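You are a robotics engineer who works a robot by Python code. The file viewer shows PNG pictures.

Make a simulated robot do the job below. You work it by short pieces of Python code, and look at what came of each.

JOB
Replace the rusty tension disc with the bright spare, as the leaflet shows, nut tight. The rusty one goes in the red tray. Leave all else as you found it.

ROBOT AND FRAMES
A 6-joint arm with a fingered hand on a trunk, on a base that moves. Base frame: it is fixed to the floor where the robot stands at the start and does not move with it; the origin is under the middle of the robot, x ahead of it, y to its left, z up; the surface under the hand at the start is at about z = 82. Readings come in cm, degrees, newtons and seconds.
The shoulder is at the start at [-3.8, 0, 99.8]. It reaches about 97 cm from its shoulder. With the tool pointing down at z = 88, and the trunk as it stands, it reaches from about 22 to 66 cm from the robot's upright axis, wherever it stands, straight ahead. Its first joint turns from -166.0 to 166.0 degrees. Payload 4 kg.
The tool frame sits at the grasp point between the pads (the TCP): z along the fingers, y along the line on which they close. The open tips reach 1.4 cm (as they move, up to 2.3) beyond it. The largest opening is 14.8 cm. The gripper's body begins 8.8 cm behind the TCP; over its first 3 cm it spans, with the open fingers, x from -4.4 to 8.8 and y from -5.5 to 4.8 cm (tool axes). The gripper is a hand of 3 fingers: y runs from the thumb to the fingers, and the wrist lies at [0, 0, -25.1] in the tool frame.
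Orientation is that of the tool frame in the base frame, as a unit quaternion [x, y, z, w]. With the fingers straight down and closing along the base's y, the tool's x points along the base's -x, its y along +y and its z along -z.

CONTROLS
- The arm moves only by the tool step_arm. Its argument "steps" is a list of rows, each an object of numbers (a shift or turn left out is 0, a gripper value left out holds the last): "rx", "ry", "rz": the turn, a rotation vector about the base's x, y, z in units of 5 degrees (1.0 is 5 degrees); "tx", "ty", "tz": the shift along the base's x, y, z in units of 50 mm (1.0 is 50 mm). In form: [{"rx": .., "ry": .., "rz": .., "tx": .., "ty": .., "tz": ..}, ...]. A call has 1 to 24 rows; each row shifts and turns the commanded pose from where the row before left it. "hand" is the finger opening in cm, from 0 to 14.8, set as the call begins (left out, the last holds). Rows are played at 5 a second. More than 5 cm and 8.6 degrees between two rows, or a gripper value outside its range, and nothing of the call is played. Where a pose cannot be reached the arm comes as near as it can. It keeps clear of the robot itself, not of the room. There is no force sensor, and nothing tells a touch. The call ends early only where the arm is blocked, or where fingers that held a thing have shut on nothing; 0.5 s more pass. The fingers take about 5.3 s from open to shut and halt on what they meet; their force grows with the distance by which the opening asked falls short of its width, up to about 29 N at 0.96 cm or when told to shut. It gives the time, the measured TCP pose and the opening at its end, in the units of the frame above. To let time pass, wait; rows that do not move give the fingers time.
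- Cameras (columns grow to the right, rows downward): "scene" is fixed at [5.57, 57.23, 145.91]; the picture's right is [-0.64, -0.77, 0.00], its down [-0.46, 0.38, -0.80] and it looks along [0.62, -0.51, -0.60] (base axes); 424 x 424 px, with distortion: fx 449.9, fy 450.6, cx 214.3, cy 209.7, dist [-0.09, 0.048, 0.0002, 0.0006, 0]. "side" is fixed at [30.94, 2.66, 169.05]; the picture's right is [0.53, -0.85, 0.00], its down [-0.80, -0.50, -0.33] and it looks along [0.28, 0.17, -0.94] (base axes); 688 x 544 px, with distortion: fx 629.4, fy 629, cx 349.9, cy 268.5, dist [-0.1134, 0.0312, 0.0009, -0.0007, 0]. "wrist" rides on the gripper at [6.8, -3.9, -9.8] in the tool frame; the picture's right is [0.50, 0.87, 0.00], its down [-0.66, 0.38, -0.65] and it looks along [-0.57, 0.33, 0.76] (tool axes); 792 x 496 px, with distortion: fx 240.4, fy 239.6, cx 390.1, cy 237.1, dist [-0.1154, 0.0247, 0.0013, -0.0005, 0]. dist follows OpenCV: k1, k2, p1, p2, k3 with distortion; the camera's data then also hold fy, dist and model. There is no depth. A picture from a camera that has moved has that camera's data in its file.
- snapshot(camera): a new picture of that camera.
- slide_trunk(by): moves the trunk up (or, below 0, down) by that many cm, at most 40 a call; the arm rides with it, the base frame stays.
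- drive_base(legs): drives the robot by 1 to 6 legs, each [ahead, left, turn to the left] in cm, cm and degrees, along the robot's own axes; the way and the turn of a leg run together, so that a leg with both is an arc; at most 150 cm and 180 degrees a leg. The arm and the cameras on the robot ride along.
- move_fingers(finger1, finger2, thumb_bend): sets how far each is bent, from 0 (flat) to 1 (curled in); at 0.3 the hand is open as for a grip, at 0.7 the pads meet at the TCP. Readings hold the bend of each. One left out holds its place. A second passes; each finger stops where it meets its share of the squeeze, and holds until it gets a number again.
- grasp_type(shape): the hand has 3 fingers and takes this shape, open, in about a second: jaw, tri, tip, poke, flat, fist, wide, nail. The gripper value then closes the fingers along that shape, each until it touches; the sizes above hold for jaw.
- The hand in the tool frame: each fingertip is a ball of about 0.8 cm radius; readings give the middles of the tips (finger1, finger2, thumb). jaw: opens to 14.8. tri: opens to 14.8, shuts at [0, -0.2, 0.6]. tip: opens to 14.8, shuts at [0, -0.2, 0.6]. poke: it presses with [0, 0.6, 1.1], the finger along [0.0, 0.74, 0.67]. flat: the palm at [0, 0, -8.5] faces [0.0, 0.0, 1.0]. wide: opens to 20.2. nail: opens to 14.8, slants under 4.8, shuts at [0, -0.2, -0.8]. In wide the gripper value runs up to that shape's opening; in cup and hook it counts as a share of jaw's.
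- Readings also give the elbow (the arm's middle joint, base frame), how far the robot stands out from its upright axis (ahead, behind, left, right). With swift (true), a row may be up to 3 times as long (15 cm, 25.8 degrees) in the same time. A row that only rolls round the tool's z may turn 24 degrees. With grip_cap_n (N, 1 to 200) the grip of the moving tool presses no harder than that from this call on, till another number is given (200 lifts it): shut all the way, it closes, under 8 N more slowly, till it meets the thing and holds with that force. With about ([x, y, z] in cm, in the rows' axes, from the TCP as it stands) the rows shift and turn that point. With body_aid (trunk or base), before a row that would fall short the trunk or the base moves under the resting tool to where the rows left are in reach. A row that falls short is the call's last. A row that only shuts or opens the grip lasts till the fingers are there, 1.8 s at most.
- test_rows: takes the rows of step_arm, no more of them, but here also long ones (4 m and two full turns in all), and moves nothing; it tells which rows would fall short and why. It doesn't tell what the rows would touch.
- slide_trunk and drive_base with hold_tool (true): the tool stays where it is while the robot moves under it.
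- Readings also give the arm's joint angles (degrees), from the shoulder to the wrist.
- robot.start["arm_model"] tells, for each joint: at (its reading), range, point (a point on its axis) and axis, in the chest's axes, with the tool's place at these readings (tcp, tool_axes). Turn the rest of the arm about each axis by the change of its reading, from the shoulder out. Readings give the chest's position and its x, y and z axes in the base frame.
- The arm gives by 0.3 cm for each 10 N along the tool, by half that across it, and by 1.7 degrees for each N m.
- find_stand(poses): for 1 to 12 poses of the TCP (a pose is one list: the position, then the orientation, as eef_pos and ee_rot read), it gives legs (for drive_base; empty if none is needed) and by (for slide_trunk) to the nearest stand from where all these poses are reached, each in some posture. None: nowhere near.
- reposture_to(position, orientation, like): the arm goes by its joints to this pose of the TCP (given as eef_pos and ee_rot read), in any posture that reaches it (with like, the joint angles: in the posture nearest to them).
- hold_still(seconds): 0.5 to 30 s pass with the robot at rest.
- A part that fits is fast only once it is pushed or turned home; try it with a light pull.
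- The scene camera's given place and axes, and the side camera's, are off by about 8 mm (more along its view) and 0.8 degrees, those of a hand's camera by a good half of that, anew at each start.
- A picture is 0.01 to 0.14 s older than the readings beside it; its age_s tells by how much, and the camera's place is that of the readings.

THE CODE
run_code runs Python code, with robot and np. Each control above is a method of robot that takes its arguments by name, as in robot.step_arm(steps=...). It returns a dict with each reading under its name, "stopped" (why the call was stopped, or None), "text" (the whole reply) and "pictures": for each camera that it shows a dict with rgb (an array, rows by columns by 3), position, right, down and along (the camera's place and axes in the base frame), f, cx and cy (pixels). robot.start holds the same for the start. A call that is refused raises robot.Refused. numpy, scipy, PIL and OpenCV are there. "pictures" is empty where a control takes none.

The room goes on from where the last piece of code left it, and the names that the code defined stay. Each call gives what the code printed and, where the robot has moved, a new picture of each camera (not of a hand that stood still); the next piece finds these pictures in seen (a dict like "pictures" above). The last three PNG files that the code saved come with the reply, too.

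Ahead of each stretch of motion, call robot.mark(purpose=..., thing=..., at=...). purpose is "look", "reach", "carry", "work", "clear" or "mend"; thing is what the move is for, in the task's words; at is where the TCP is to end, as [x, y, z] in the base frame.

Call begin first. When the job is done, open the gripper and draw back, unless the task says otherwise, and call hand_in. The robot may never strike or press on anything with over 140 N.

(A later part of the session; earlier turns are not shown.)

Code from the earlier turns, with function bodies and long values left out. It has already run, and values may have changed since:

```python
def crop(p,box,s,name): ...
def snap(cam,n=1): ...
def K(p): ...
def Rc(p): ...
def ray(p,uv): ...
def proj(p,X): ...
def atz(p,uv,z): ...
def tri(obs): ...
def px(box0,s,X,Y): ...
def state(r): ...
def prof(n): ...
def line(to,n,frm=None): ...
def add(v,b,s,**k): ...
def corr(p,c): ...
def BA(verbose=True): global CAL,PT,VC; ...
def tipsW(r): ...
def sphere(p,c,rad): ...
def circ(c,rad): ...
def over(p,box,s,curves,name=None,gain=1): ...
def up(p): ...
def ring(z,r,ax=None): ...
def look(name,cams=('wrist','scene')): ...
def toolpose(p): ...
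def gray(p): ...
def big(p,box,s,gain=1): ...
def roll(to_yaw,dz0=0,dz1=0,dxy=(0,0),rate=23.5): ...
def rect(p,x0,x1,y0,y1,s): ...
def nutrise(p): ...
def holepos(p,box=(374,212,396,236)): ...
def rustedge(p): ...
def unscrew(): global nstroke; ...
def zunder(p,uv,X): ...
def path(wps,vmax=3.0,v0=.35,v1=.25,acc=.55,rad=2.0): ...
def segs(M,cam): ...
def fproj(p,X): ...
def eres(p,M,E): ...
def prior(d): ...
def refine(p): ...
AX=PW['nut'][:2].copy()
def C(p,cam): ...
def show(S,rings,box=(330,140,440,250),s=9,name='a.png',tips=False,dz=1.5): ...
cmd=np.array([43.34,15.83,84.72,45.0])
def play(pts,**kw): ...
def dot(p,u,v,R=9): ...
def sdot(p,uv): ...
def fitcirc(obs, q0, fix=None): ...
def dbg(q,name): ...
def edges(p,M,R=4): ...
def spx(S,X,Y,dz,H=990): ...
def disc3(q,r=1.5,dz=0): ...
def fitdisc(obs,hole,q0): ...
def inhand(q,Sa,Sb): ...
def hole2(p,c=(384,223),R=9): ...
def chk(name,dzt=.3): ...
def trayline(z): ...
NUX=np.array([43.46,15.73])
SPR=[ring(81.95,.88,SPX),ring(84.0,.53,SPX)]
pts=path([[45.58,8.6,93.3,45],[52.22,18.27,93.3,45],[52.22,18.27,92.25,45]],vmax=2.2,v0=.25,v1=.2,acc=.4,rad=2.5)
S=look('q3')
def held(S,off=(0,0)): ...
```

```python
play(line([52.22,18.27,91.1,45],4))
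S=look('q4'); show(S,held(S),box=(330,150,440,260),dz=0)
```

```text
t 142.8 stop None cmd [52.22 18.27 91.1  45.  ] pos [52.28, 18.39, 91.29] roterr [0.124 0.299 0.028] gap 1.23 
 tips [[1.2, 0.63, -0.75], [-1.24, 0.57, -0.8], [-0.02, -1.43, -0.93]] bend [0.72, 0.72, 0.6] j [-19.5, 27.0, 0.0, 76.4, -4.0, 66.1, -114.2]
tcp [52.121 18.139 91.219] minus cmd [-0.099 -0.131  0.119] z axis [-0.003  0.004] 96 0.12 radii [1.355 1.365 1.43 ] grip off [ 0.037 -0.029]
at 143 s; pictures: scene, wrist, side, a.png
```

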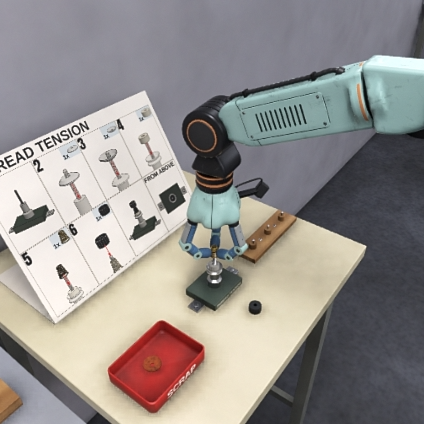

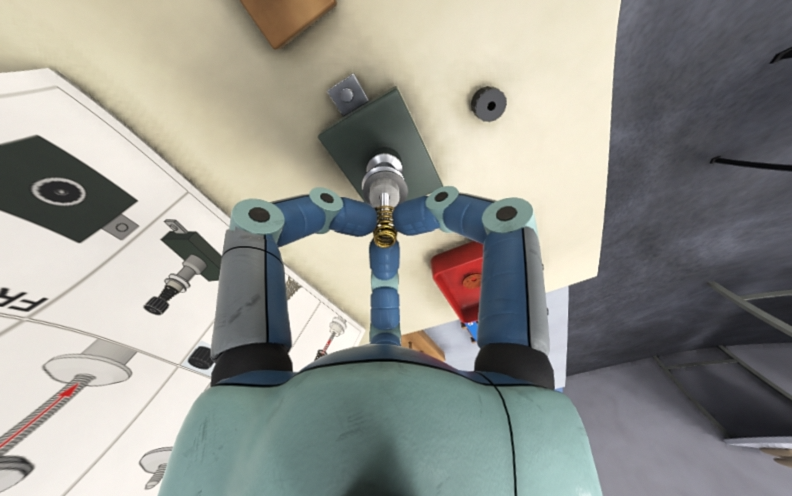

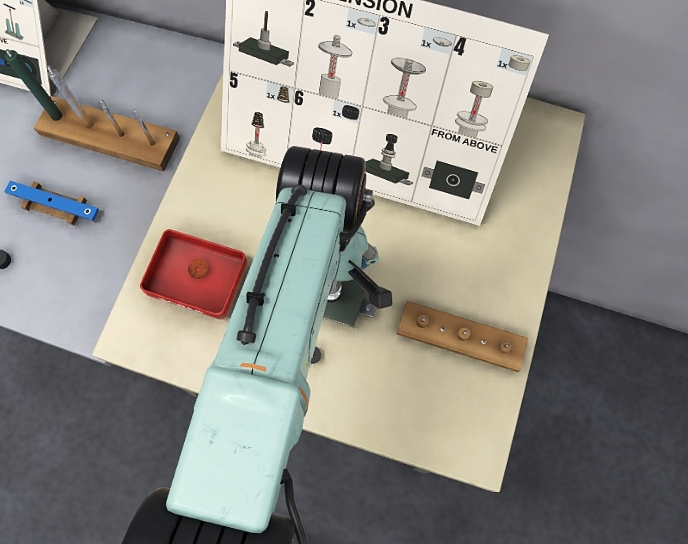

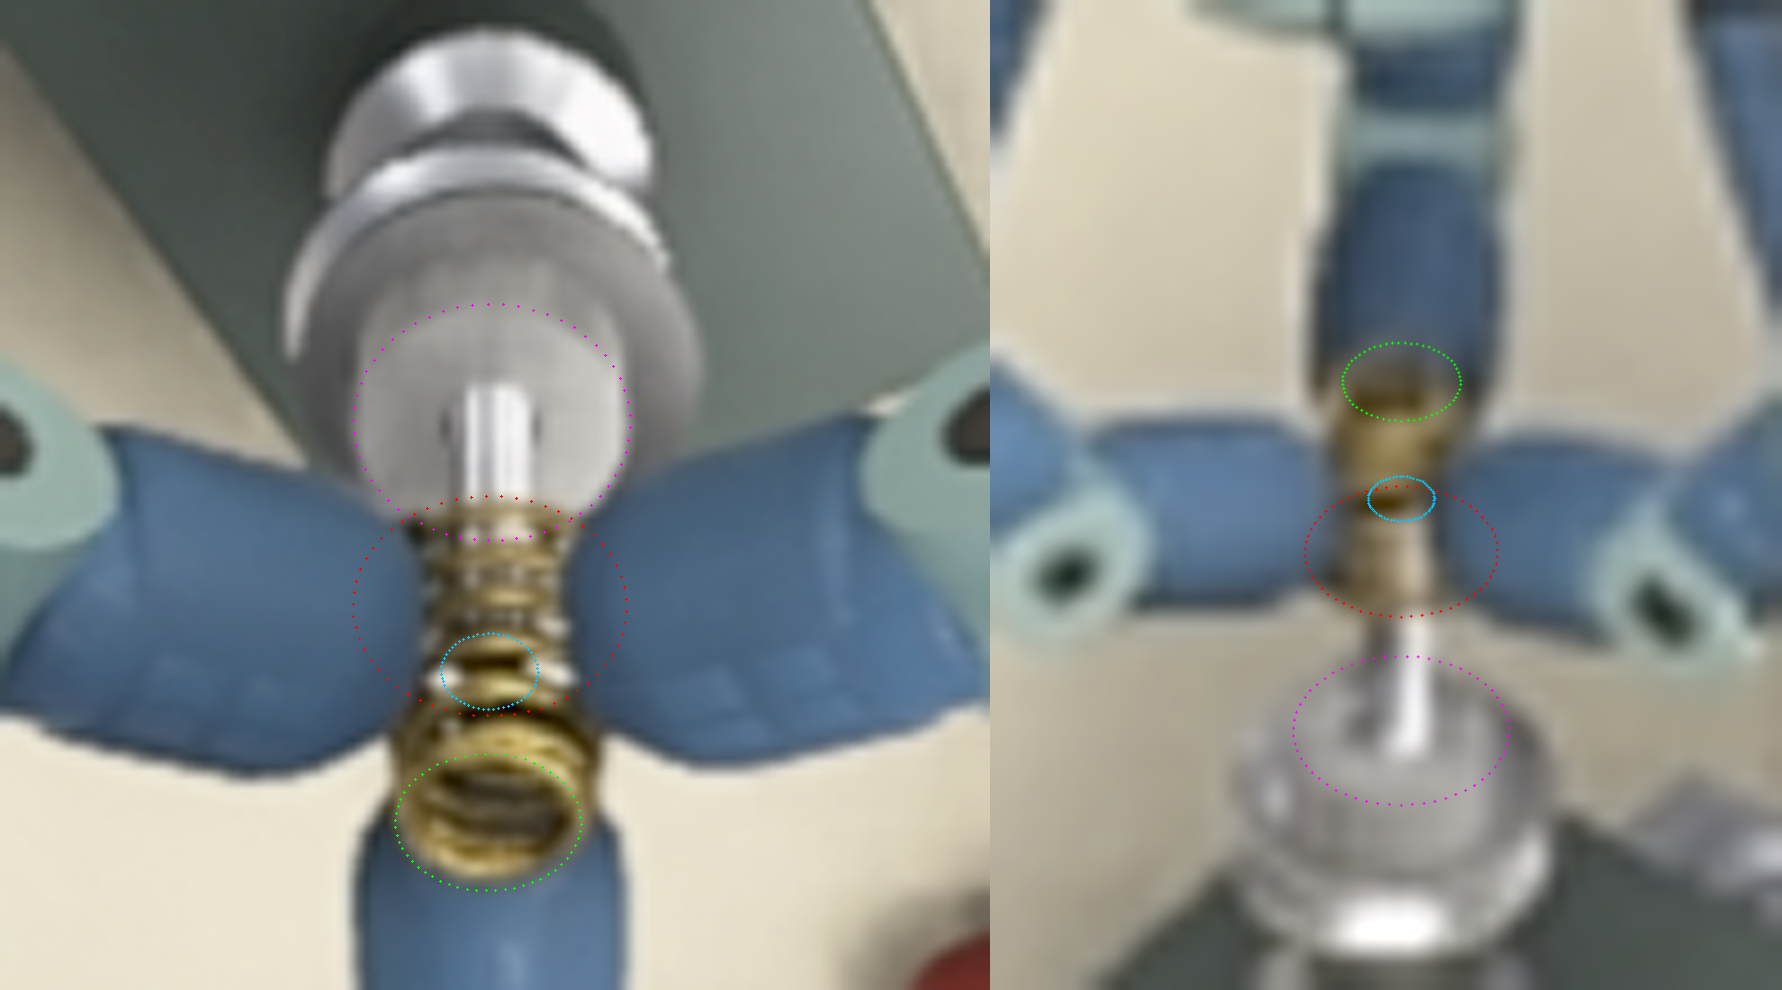

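```python
play(line([52.22,18.28,89.0,45],6))
S=look('q5'); show(S,[ring(88.65,.88),ring(90.75,.53),ring(91.47,.3)],box=(330,170,440,280),dz=0)
```

```text
t 144.2 stop None cmd [52.22 18.28 89.   45.  ] pos [52.16, 18.37, 89.03] roterr [0.124 0.299 0.028] gap 1.23 
 tips [[1.22, 0.59, -0.97], [-1.24, 0.57, -0.8], [-0.02, -1.43, -0.93]] bend [0.72, 0.72, 0.6] j [-19.4, 28.1, 0.0, 78.3, -4.1, 63.1, -114.2]
tcp [52.08  18.072 89.085] minus cmd [-0.14  -0.208  0.085] z axis [-0.001  0.003] 86 0.14 radii [1.355 1.365 1.43 ] grip off [ 0.037 -0.029]
at 144 s; pictures: scene, wrist, side, a.png
```

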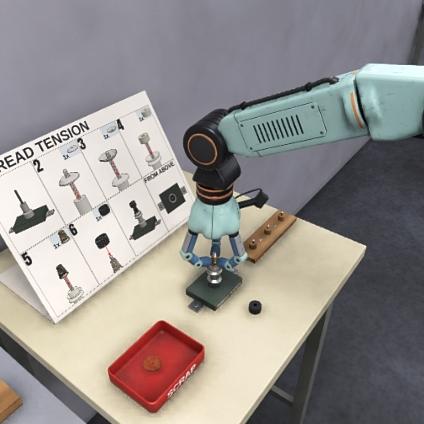

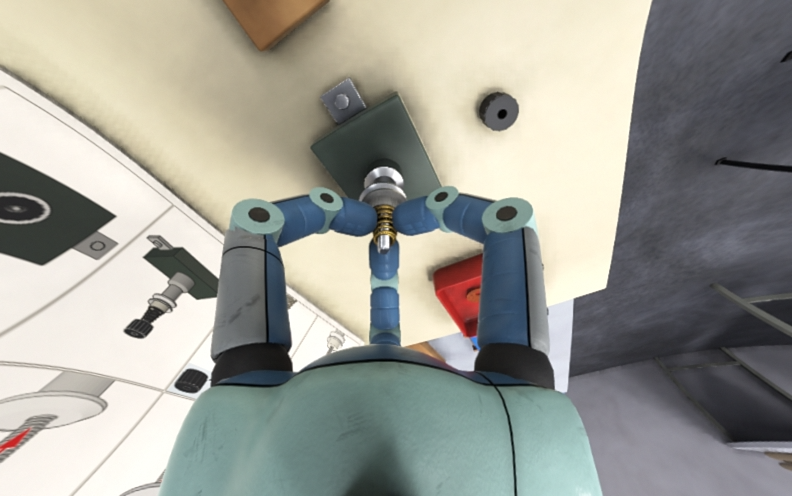

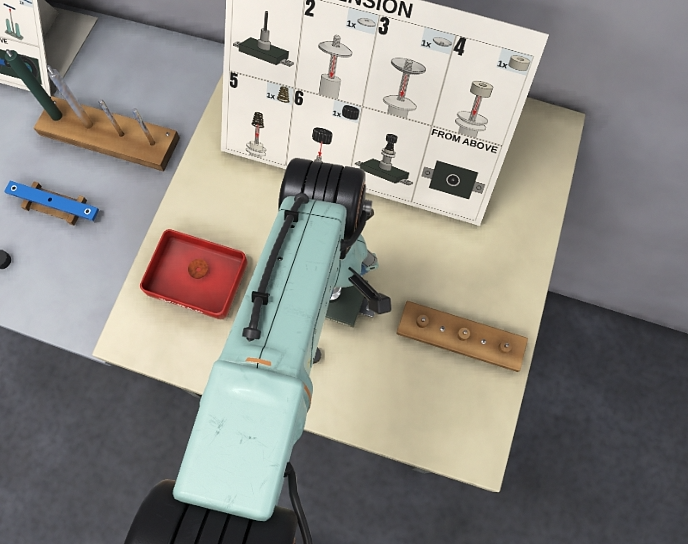

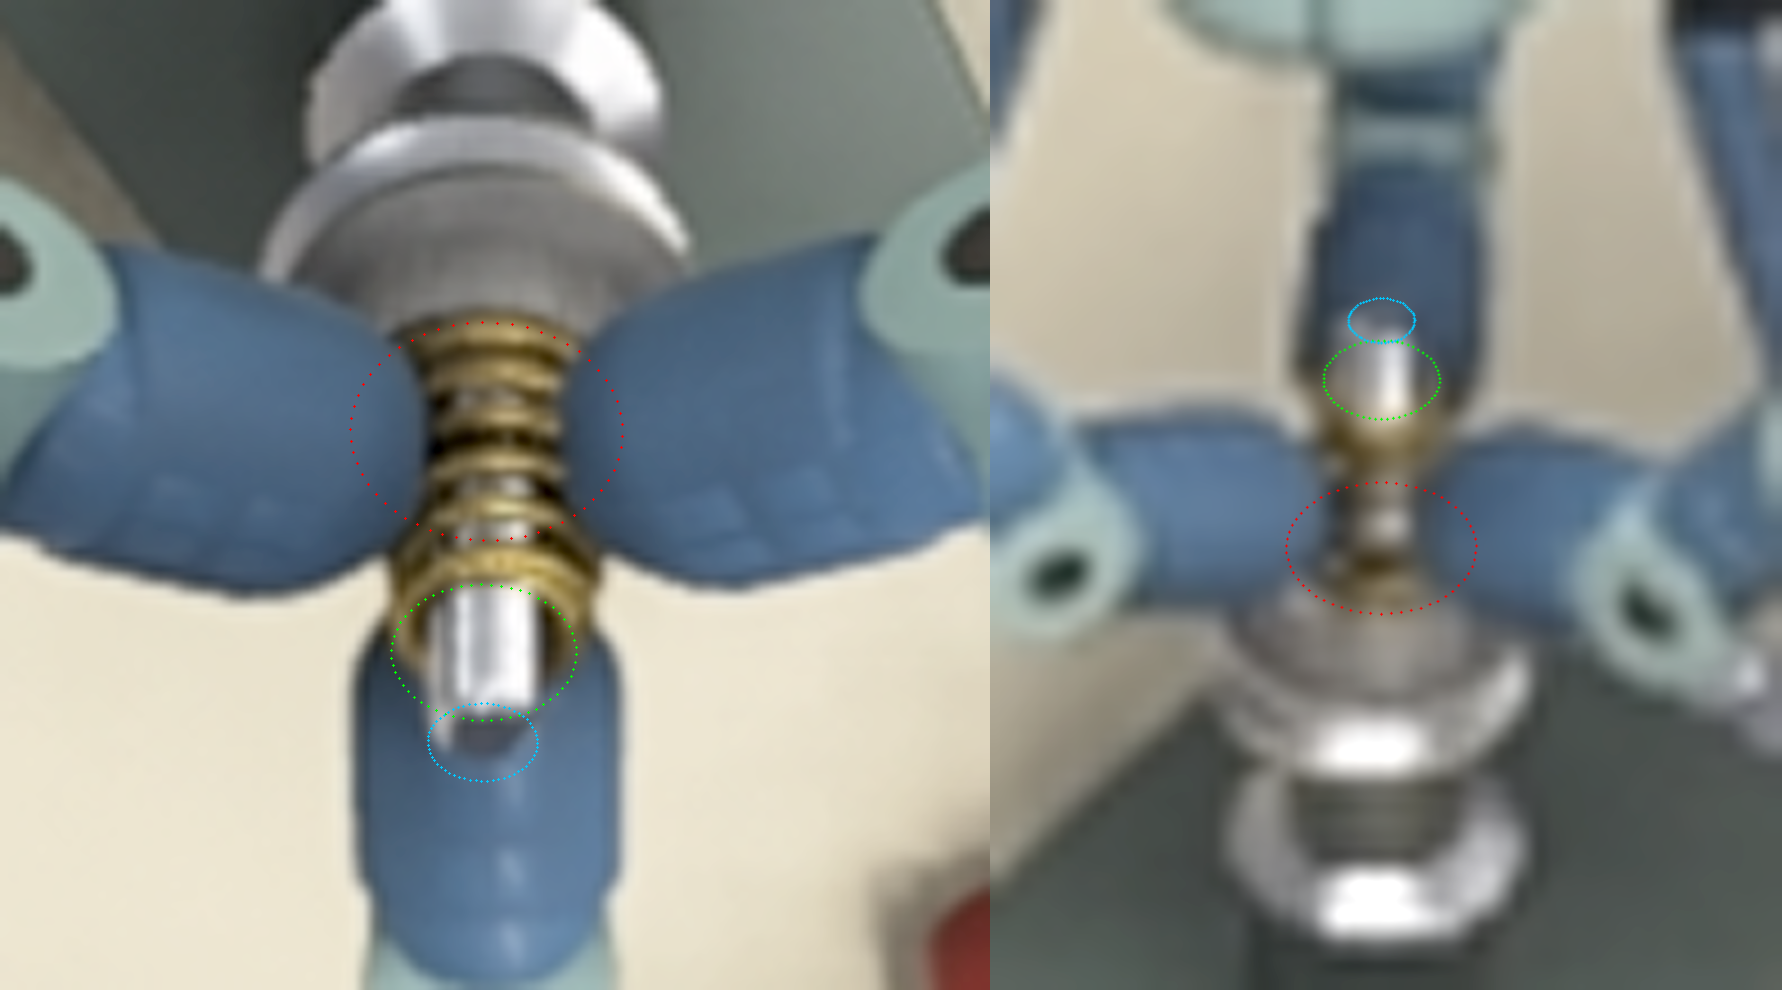

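```python
robot.mark(purpose='clear',thing='cone spring',at=[52.22,18.28,89.0])
play([cmd.copy()],hand=3.4)
S=look('q6'); show(S,[ring(88.65,.88),ring(90.75,.53),ring(91.47,.3)],box=(330,170,440,280),dz=0,name='b.png')
robot.mark(purpose='reach',thing='nut',at=[43.5,15.85,82.15])
pts=path([[52.22,18.28,92.6,45],[43.5,15.85,92.6,45],[43.5,15.85,83.7,45]],vmax=2.4,v0=.3,v1=.25,acc=.45,rad=2.5)
print(len(pts)); print(pts.round(2))
assert len(pts)<=24
play(pts)
NUR=[ring(83.3,1.12,NUX),ring(83.3,.31,NUX),ring(81.98,1.12,NUX)]
S=look('m0'); show(S,NUR,box=(330,150,440,260),dz=1)
```

```text
t 145.4 stop None cmd [52.22 18.28 89.   45.  ] pos [52.16, 18.37, 89.02] roterr [0.168 0.194 0.028] gap 3.45 
 tips [[2.19, 1.23, -0.86], [-2.24, 1.28, -0.78], [0.05, -2.65, -0.86]] bend [0.66, 0.65, 0.53] j [-19.4, 28.1, 0.0, 78.3, -4.1, 63.1, -114.2]
tcp [52.089 18.087 89.054] minus cmd [-0.131 -0.193  0.054] z axis [-0.001  0.003] 82 0.11 radii [2.512 2.58  2.65 ] grip off [ 0.077 -0.022]
14
[[52.22 18.28 89.51 45.  ]
 [52.22 18.28 90.43 45.  ]
 [51.92 18.2  91.68 45.  ]
 [50.45 17.79 92.43 45.  ]
 [48.41 17.22 92.6  45.  ]
 [46.21 16.61 92.6  45.  ]
 [44.15 16.03 92.02 45.  ]
 [43.5  15.85 90.13 45.  ]
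 [43.5  15.85 88.35 45.  ]
 [43.5  15.85 86.85 45.  ]
 [43.5  15.85 85.63 45.  ]
 [43.5  15.85 84.7  45.  ]
 [43.5  15.85 84.06 45.  ]
 [43.5  15.85 83.7  45.  ]]
t 148.5 stop None cmd [43.5  15.85 83.7  45.  ] pos [43.66, 16.0, 83.71] roterr [0.124 0.299 0.028] gap 3.47 
 tips [[2.19, 1.23, -0.86], [-2.24, 1.28, -0.78], [0.05, -2.65, -0.86]] bend [0.65, 0.65, 0.53] j [-19.6, 20.1, 0.0, 102.9, -5.1, 46.6, -112.3]
tcp [43.567 15.837 83.802] minus cmd [ 0.067 -0.013  0.102] z axis [-0.003  0.001] 59 0.11 radii [2.512 2.58  2.65 ] grip off [ 0.077 -0.021]
at 149 s; pictures: scene, wrist, side, b.png, a.png
```

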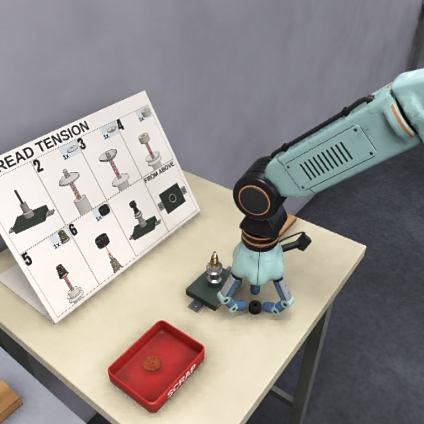

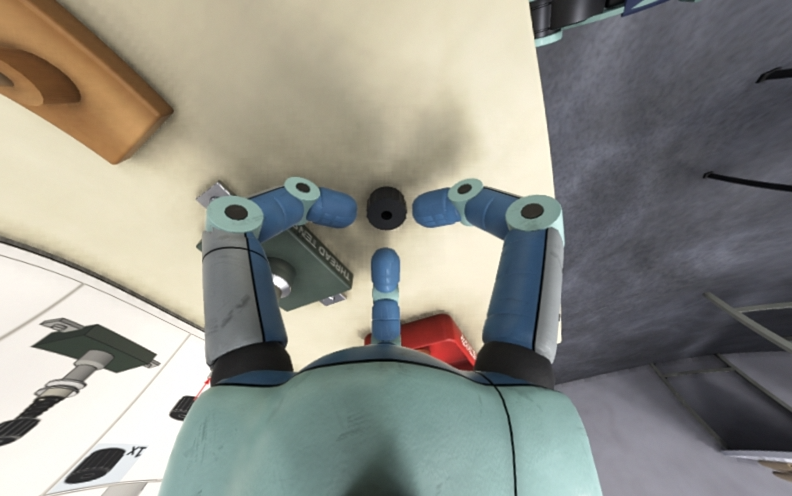

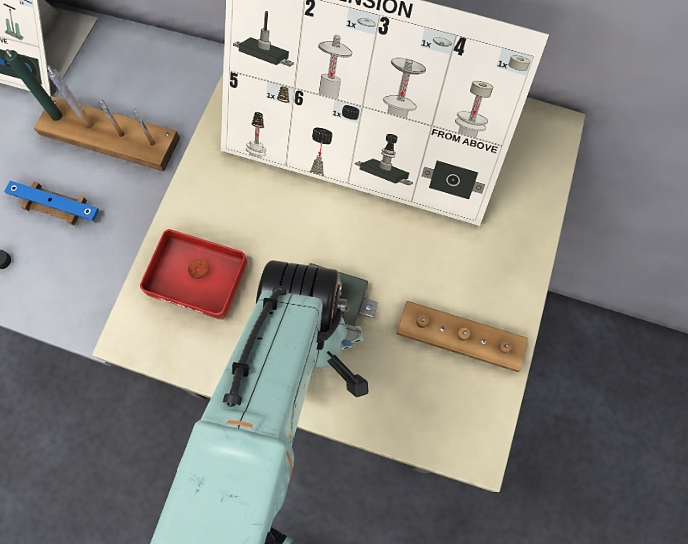

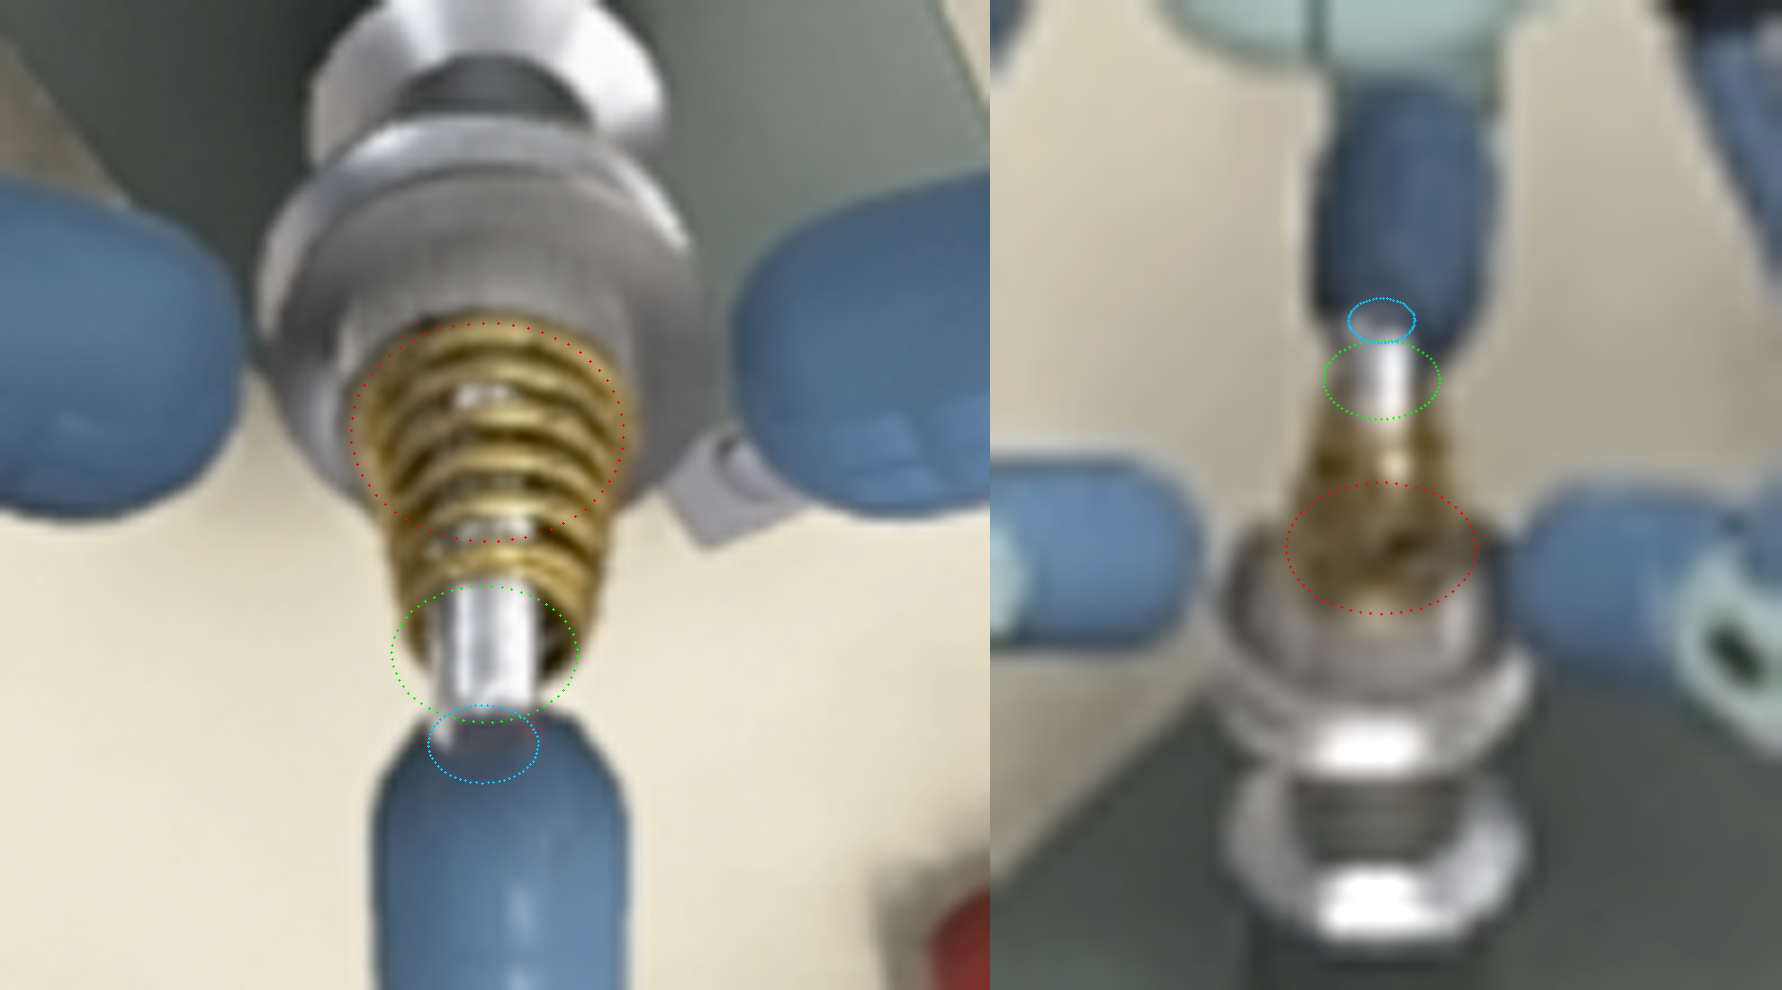

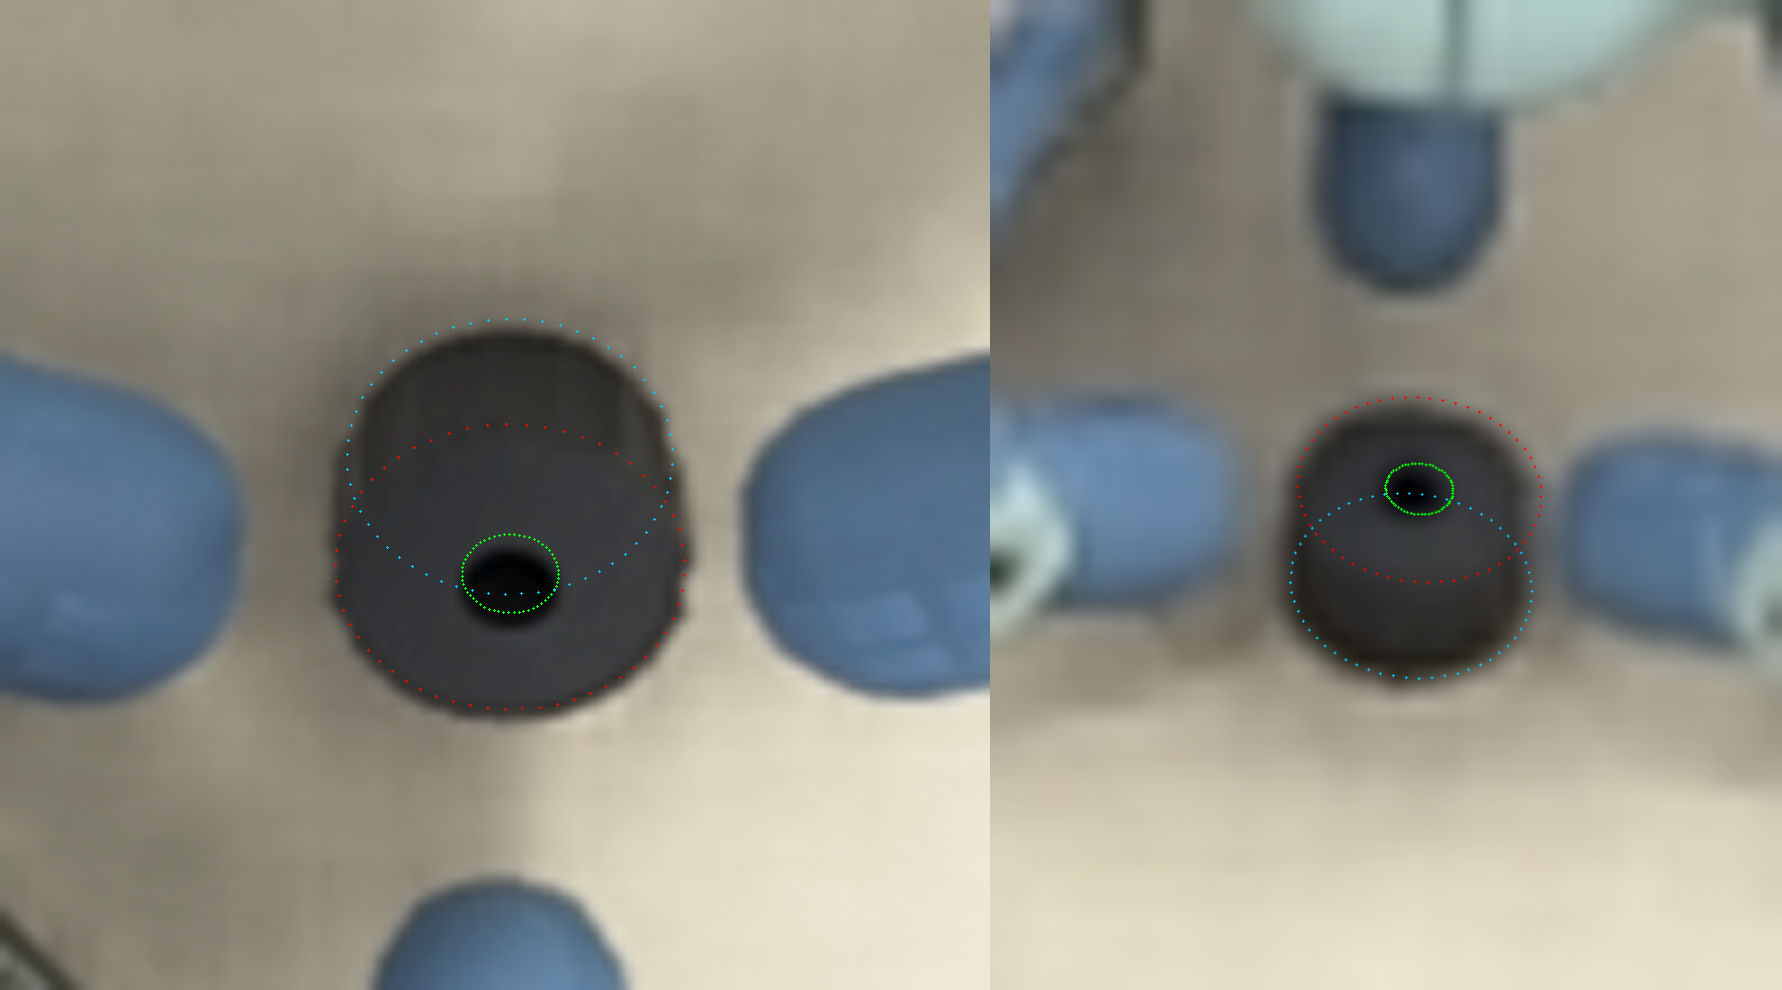

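```python
play(line([43.44,15.86,82.08,45],5),hand=3.0)
S=look('m1'); show(S,NUR,box=(330,170,440,280),dz=0); print(holepos(S['wrist'],(374,218,398,242)))
```

```text
t 149.9 stop None cmd [43.44 15.86 82.08 45.  ] pos [43.4, 15.82, 82.28] roterr [0.168 0.194 0.028] gap 2.9 
 tips [[2.05, 1.09, -0.75], [-2.0, 1.13, -0.84], [-0.09, -2.29, -0.72]] bend [0.67, 0.67, 0.55] j [-19.5, 21.3, 0.0, 103.9, -5.3, 44.4, -112.2]
tcp [43.388 15.763 82.225] minus cmd [-0.052 -0.097  0.145] z axis [-0.004  0.001] 82 0.11 radii [2.322 2.297 2.292] grip off [-0.018 -0.002]
[383.266 234.025]
at 150 s; pictures: scene, wrist, side, a.png
```

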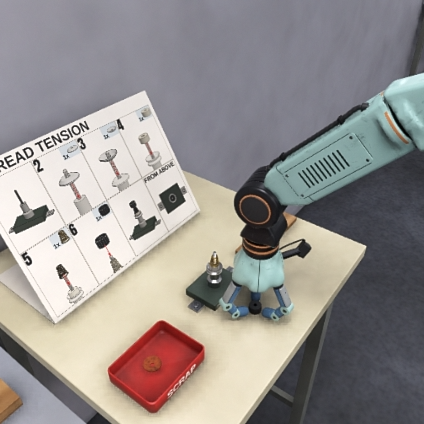

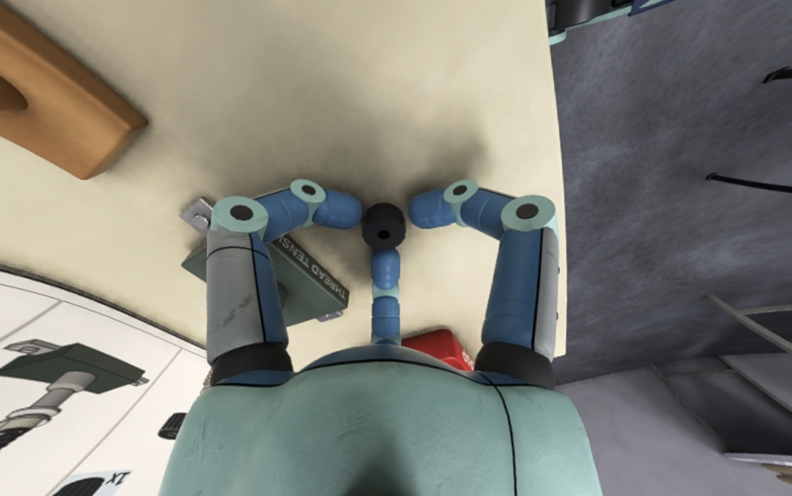

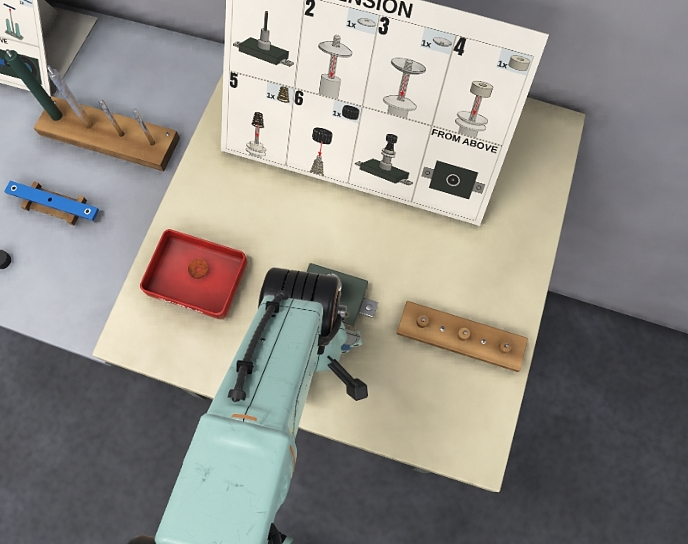

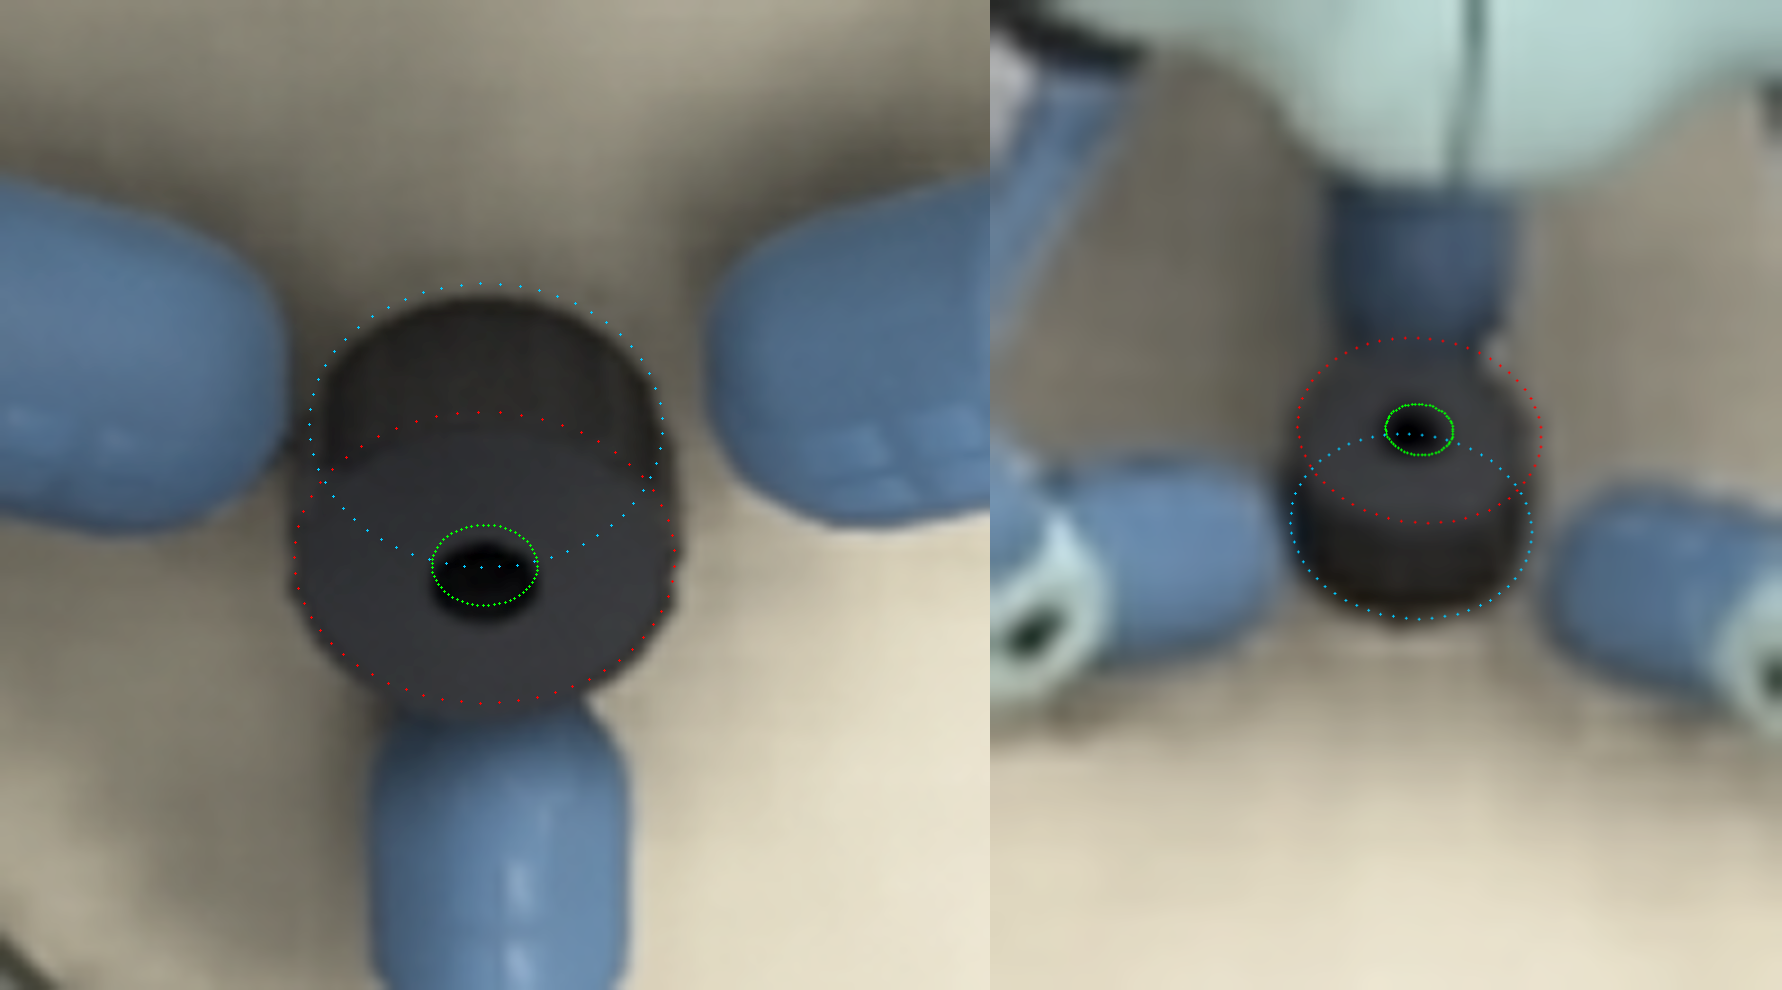

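```python
play([cmd.copy()],hand=0,grip_cap_n=7)
S=look('m2'); show(S,NUR,box=(330,170,440,280),dz=0); print(holepos(S['wrist'],(374,222,396,244)))
```

```text
t 151.2 stop None cmd [43.44 15.86 82.08 45.  ] pos [43.35, 15.8, 82.23] roterr [0.168 0.194 0.028] gap 1.89 
 tips [[1.55, 0.88, -0.88], [-1.39, 0.76, -0.9], [0.01, -1.76, -0.9]] bend [0.71, 0.71, 0.58] j [-19.5, 21.4, 0.0, 103.9, -5.3, 44.3, -112.2]
tcp [43.375 15.761 82.136] minus cmd [-0.065 -0.099  0.056] z axis [-0.004  0.001] 86 0.12 radii [1.782 1.584 1.76 ] grip off [-0.045 -0.117]
[385.816 234.532]
at 151 s; pictures: scene, wrist, side, a.png
```

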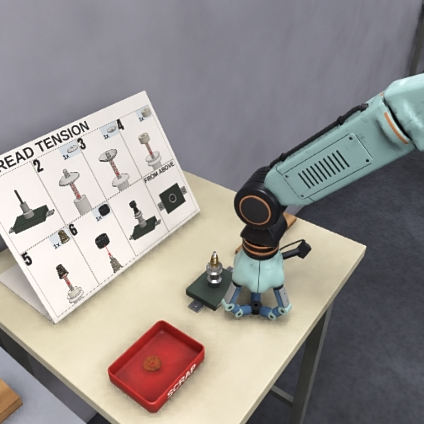

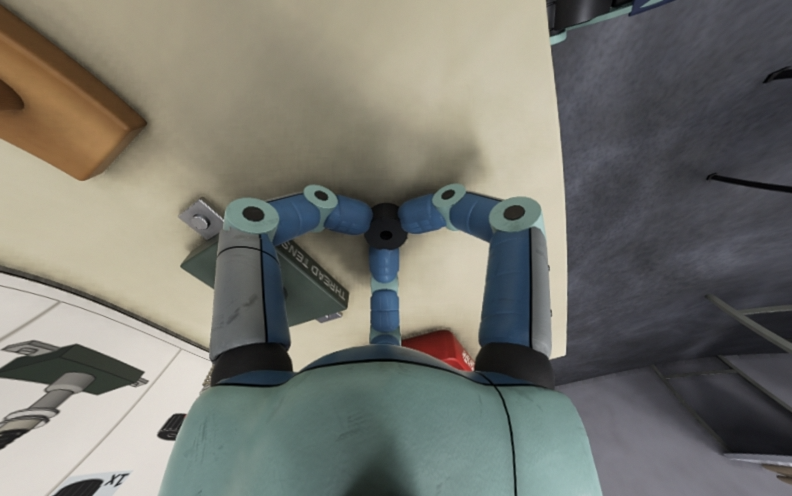

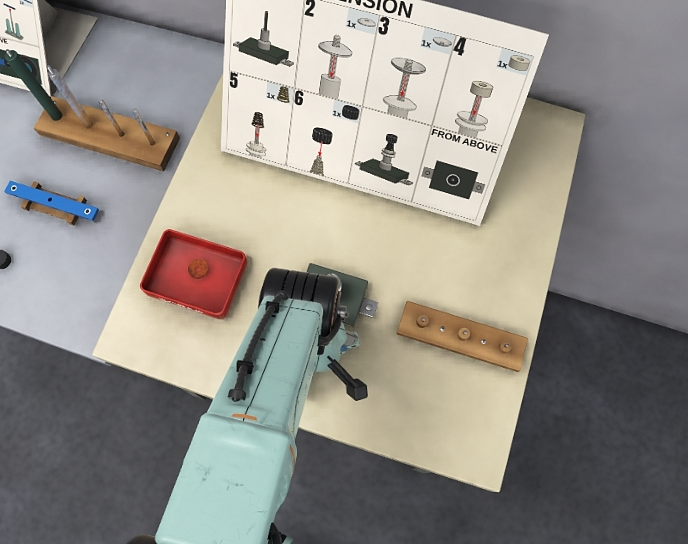

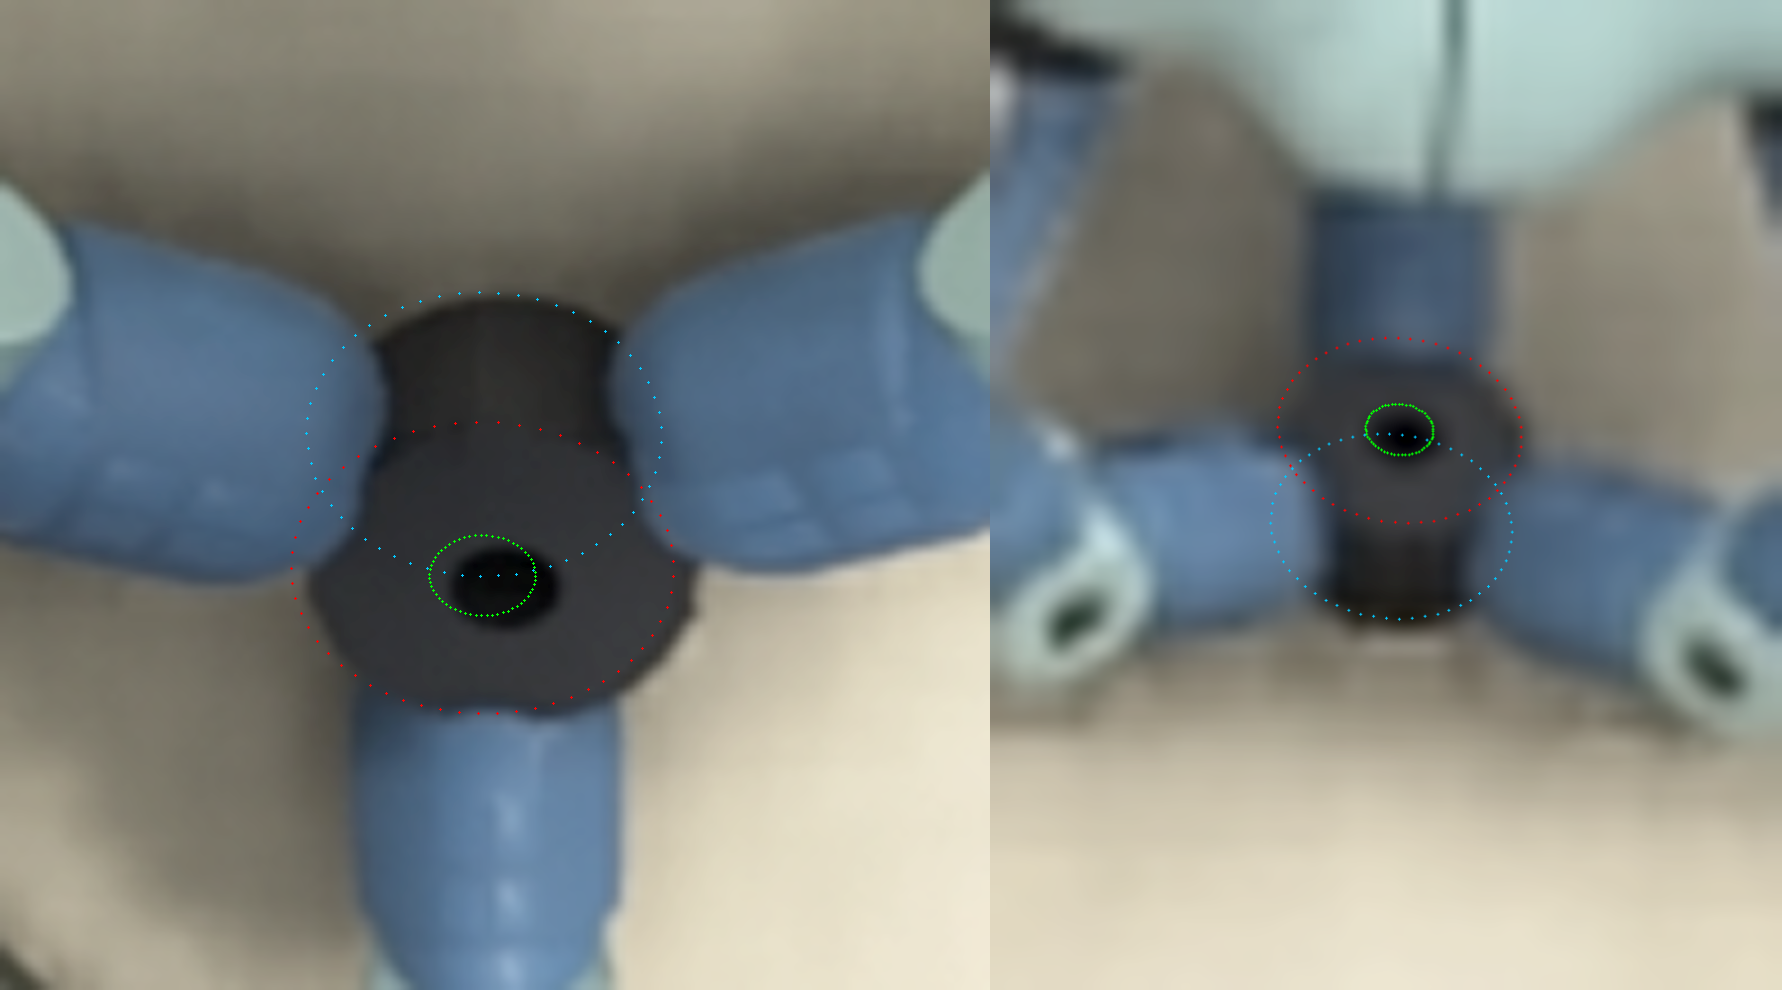

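```python
robot.mark(purpose='carry',thing='nut',at=[52.22,18.28,91.4])
pts=path([[43.44,15.86,93.1,45],[52.24,18.28,93.1,45],[52.24,18.28,91.9,45]],vmax=2.2,v0=.2,v1=.2,acc=.35,rad=2.5)
print(len(pts)); print(pts.round(2))
assert len(pts)<=24
play(pts)
S=look('m3')
def heldn(S):
    t=S['wr']['tcp']; return [ring(t[2]+1.2,1.12),ring(t[2]+1.2,.31),ring(t[2]-.12,1.12),ring(91.47,.3),ring(90.7,.53)]
show(S,heldn(S),box=(330,160,440,270),dz=0); print(holepos(S['wrist'],(374,222,396,244)))
```

```text
16
[[43.44 15.86 82.46 45.  ]
 [43.44 15.86 83.16 45.  ]
 [43.44 15.86 84.18 45.  ]
 [43.44 15.86 85.52 45.  ]
 [43.44 15.86 87.18 45.  ]
 [43.44 15.86 89.16 45.  ]
 [43.51 15.88 91.26 45.  ]
 [44.81 16.24 92.73 45.  ]
 [46.56 16.72 93.09 45.  ]
 [48.13 17.15 93.1  45.  ]
 [49.49 17.52 93.1  45.  ]
 [50.63 17.84 93.08 45.  ]
 [51.54 18.09 92.97 45.  ]
 [52.18 18.26 92.68 45.  ]
 [52.24 18.28 92.18 45.  ]
 [52.24 18.28 91.9  45.  ]]
t 154.9 stop None cmd [52.24 18.28 91.9  45.  ] pos [52.35, 18.25, 91.91] roterr [0.124 0.299 0.028] gap 1.88 
 tips [[1.55, 0.88, -0.88], [-1.39, 0.76, -0.9], [0.01, -1.76, -0.9]] bend [0.71, 0.71, 0.58] j [-19.5, 26.8, 0.0, 75.7, -4.0, 67.1, -114.4]
tcp [52.217 18.146 91.896] minus cmd [-0.023 -0.134 -0.004] z axis [-0.004  0.003] 98 0.09 radii [1.782 1.584 1.76 ] grip off [-0.045 -0.117]
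[385.749 234.426]
at 155 s; pictures: scene, wrist, side, a.png
```

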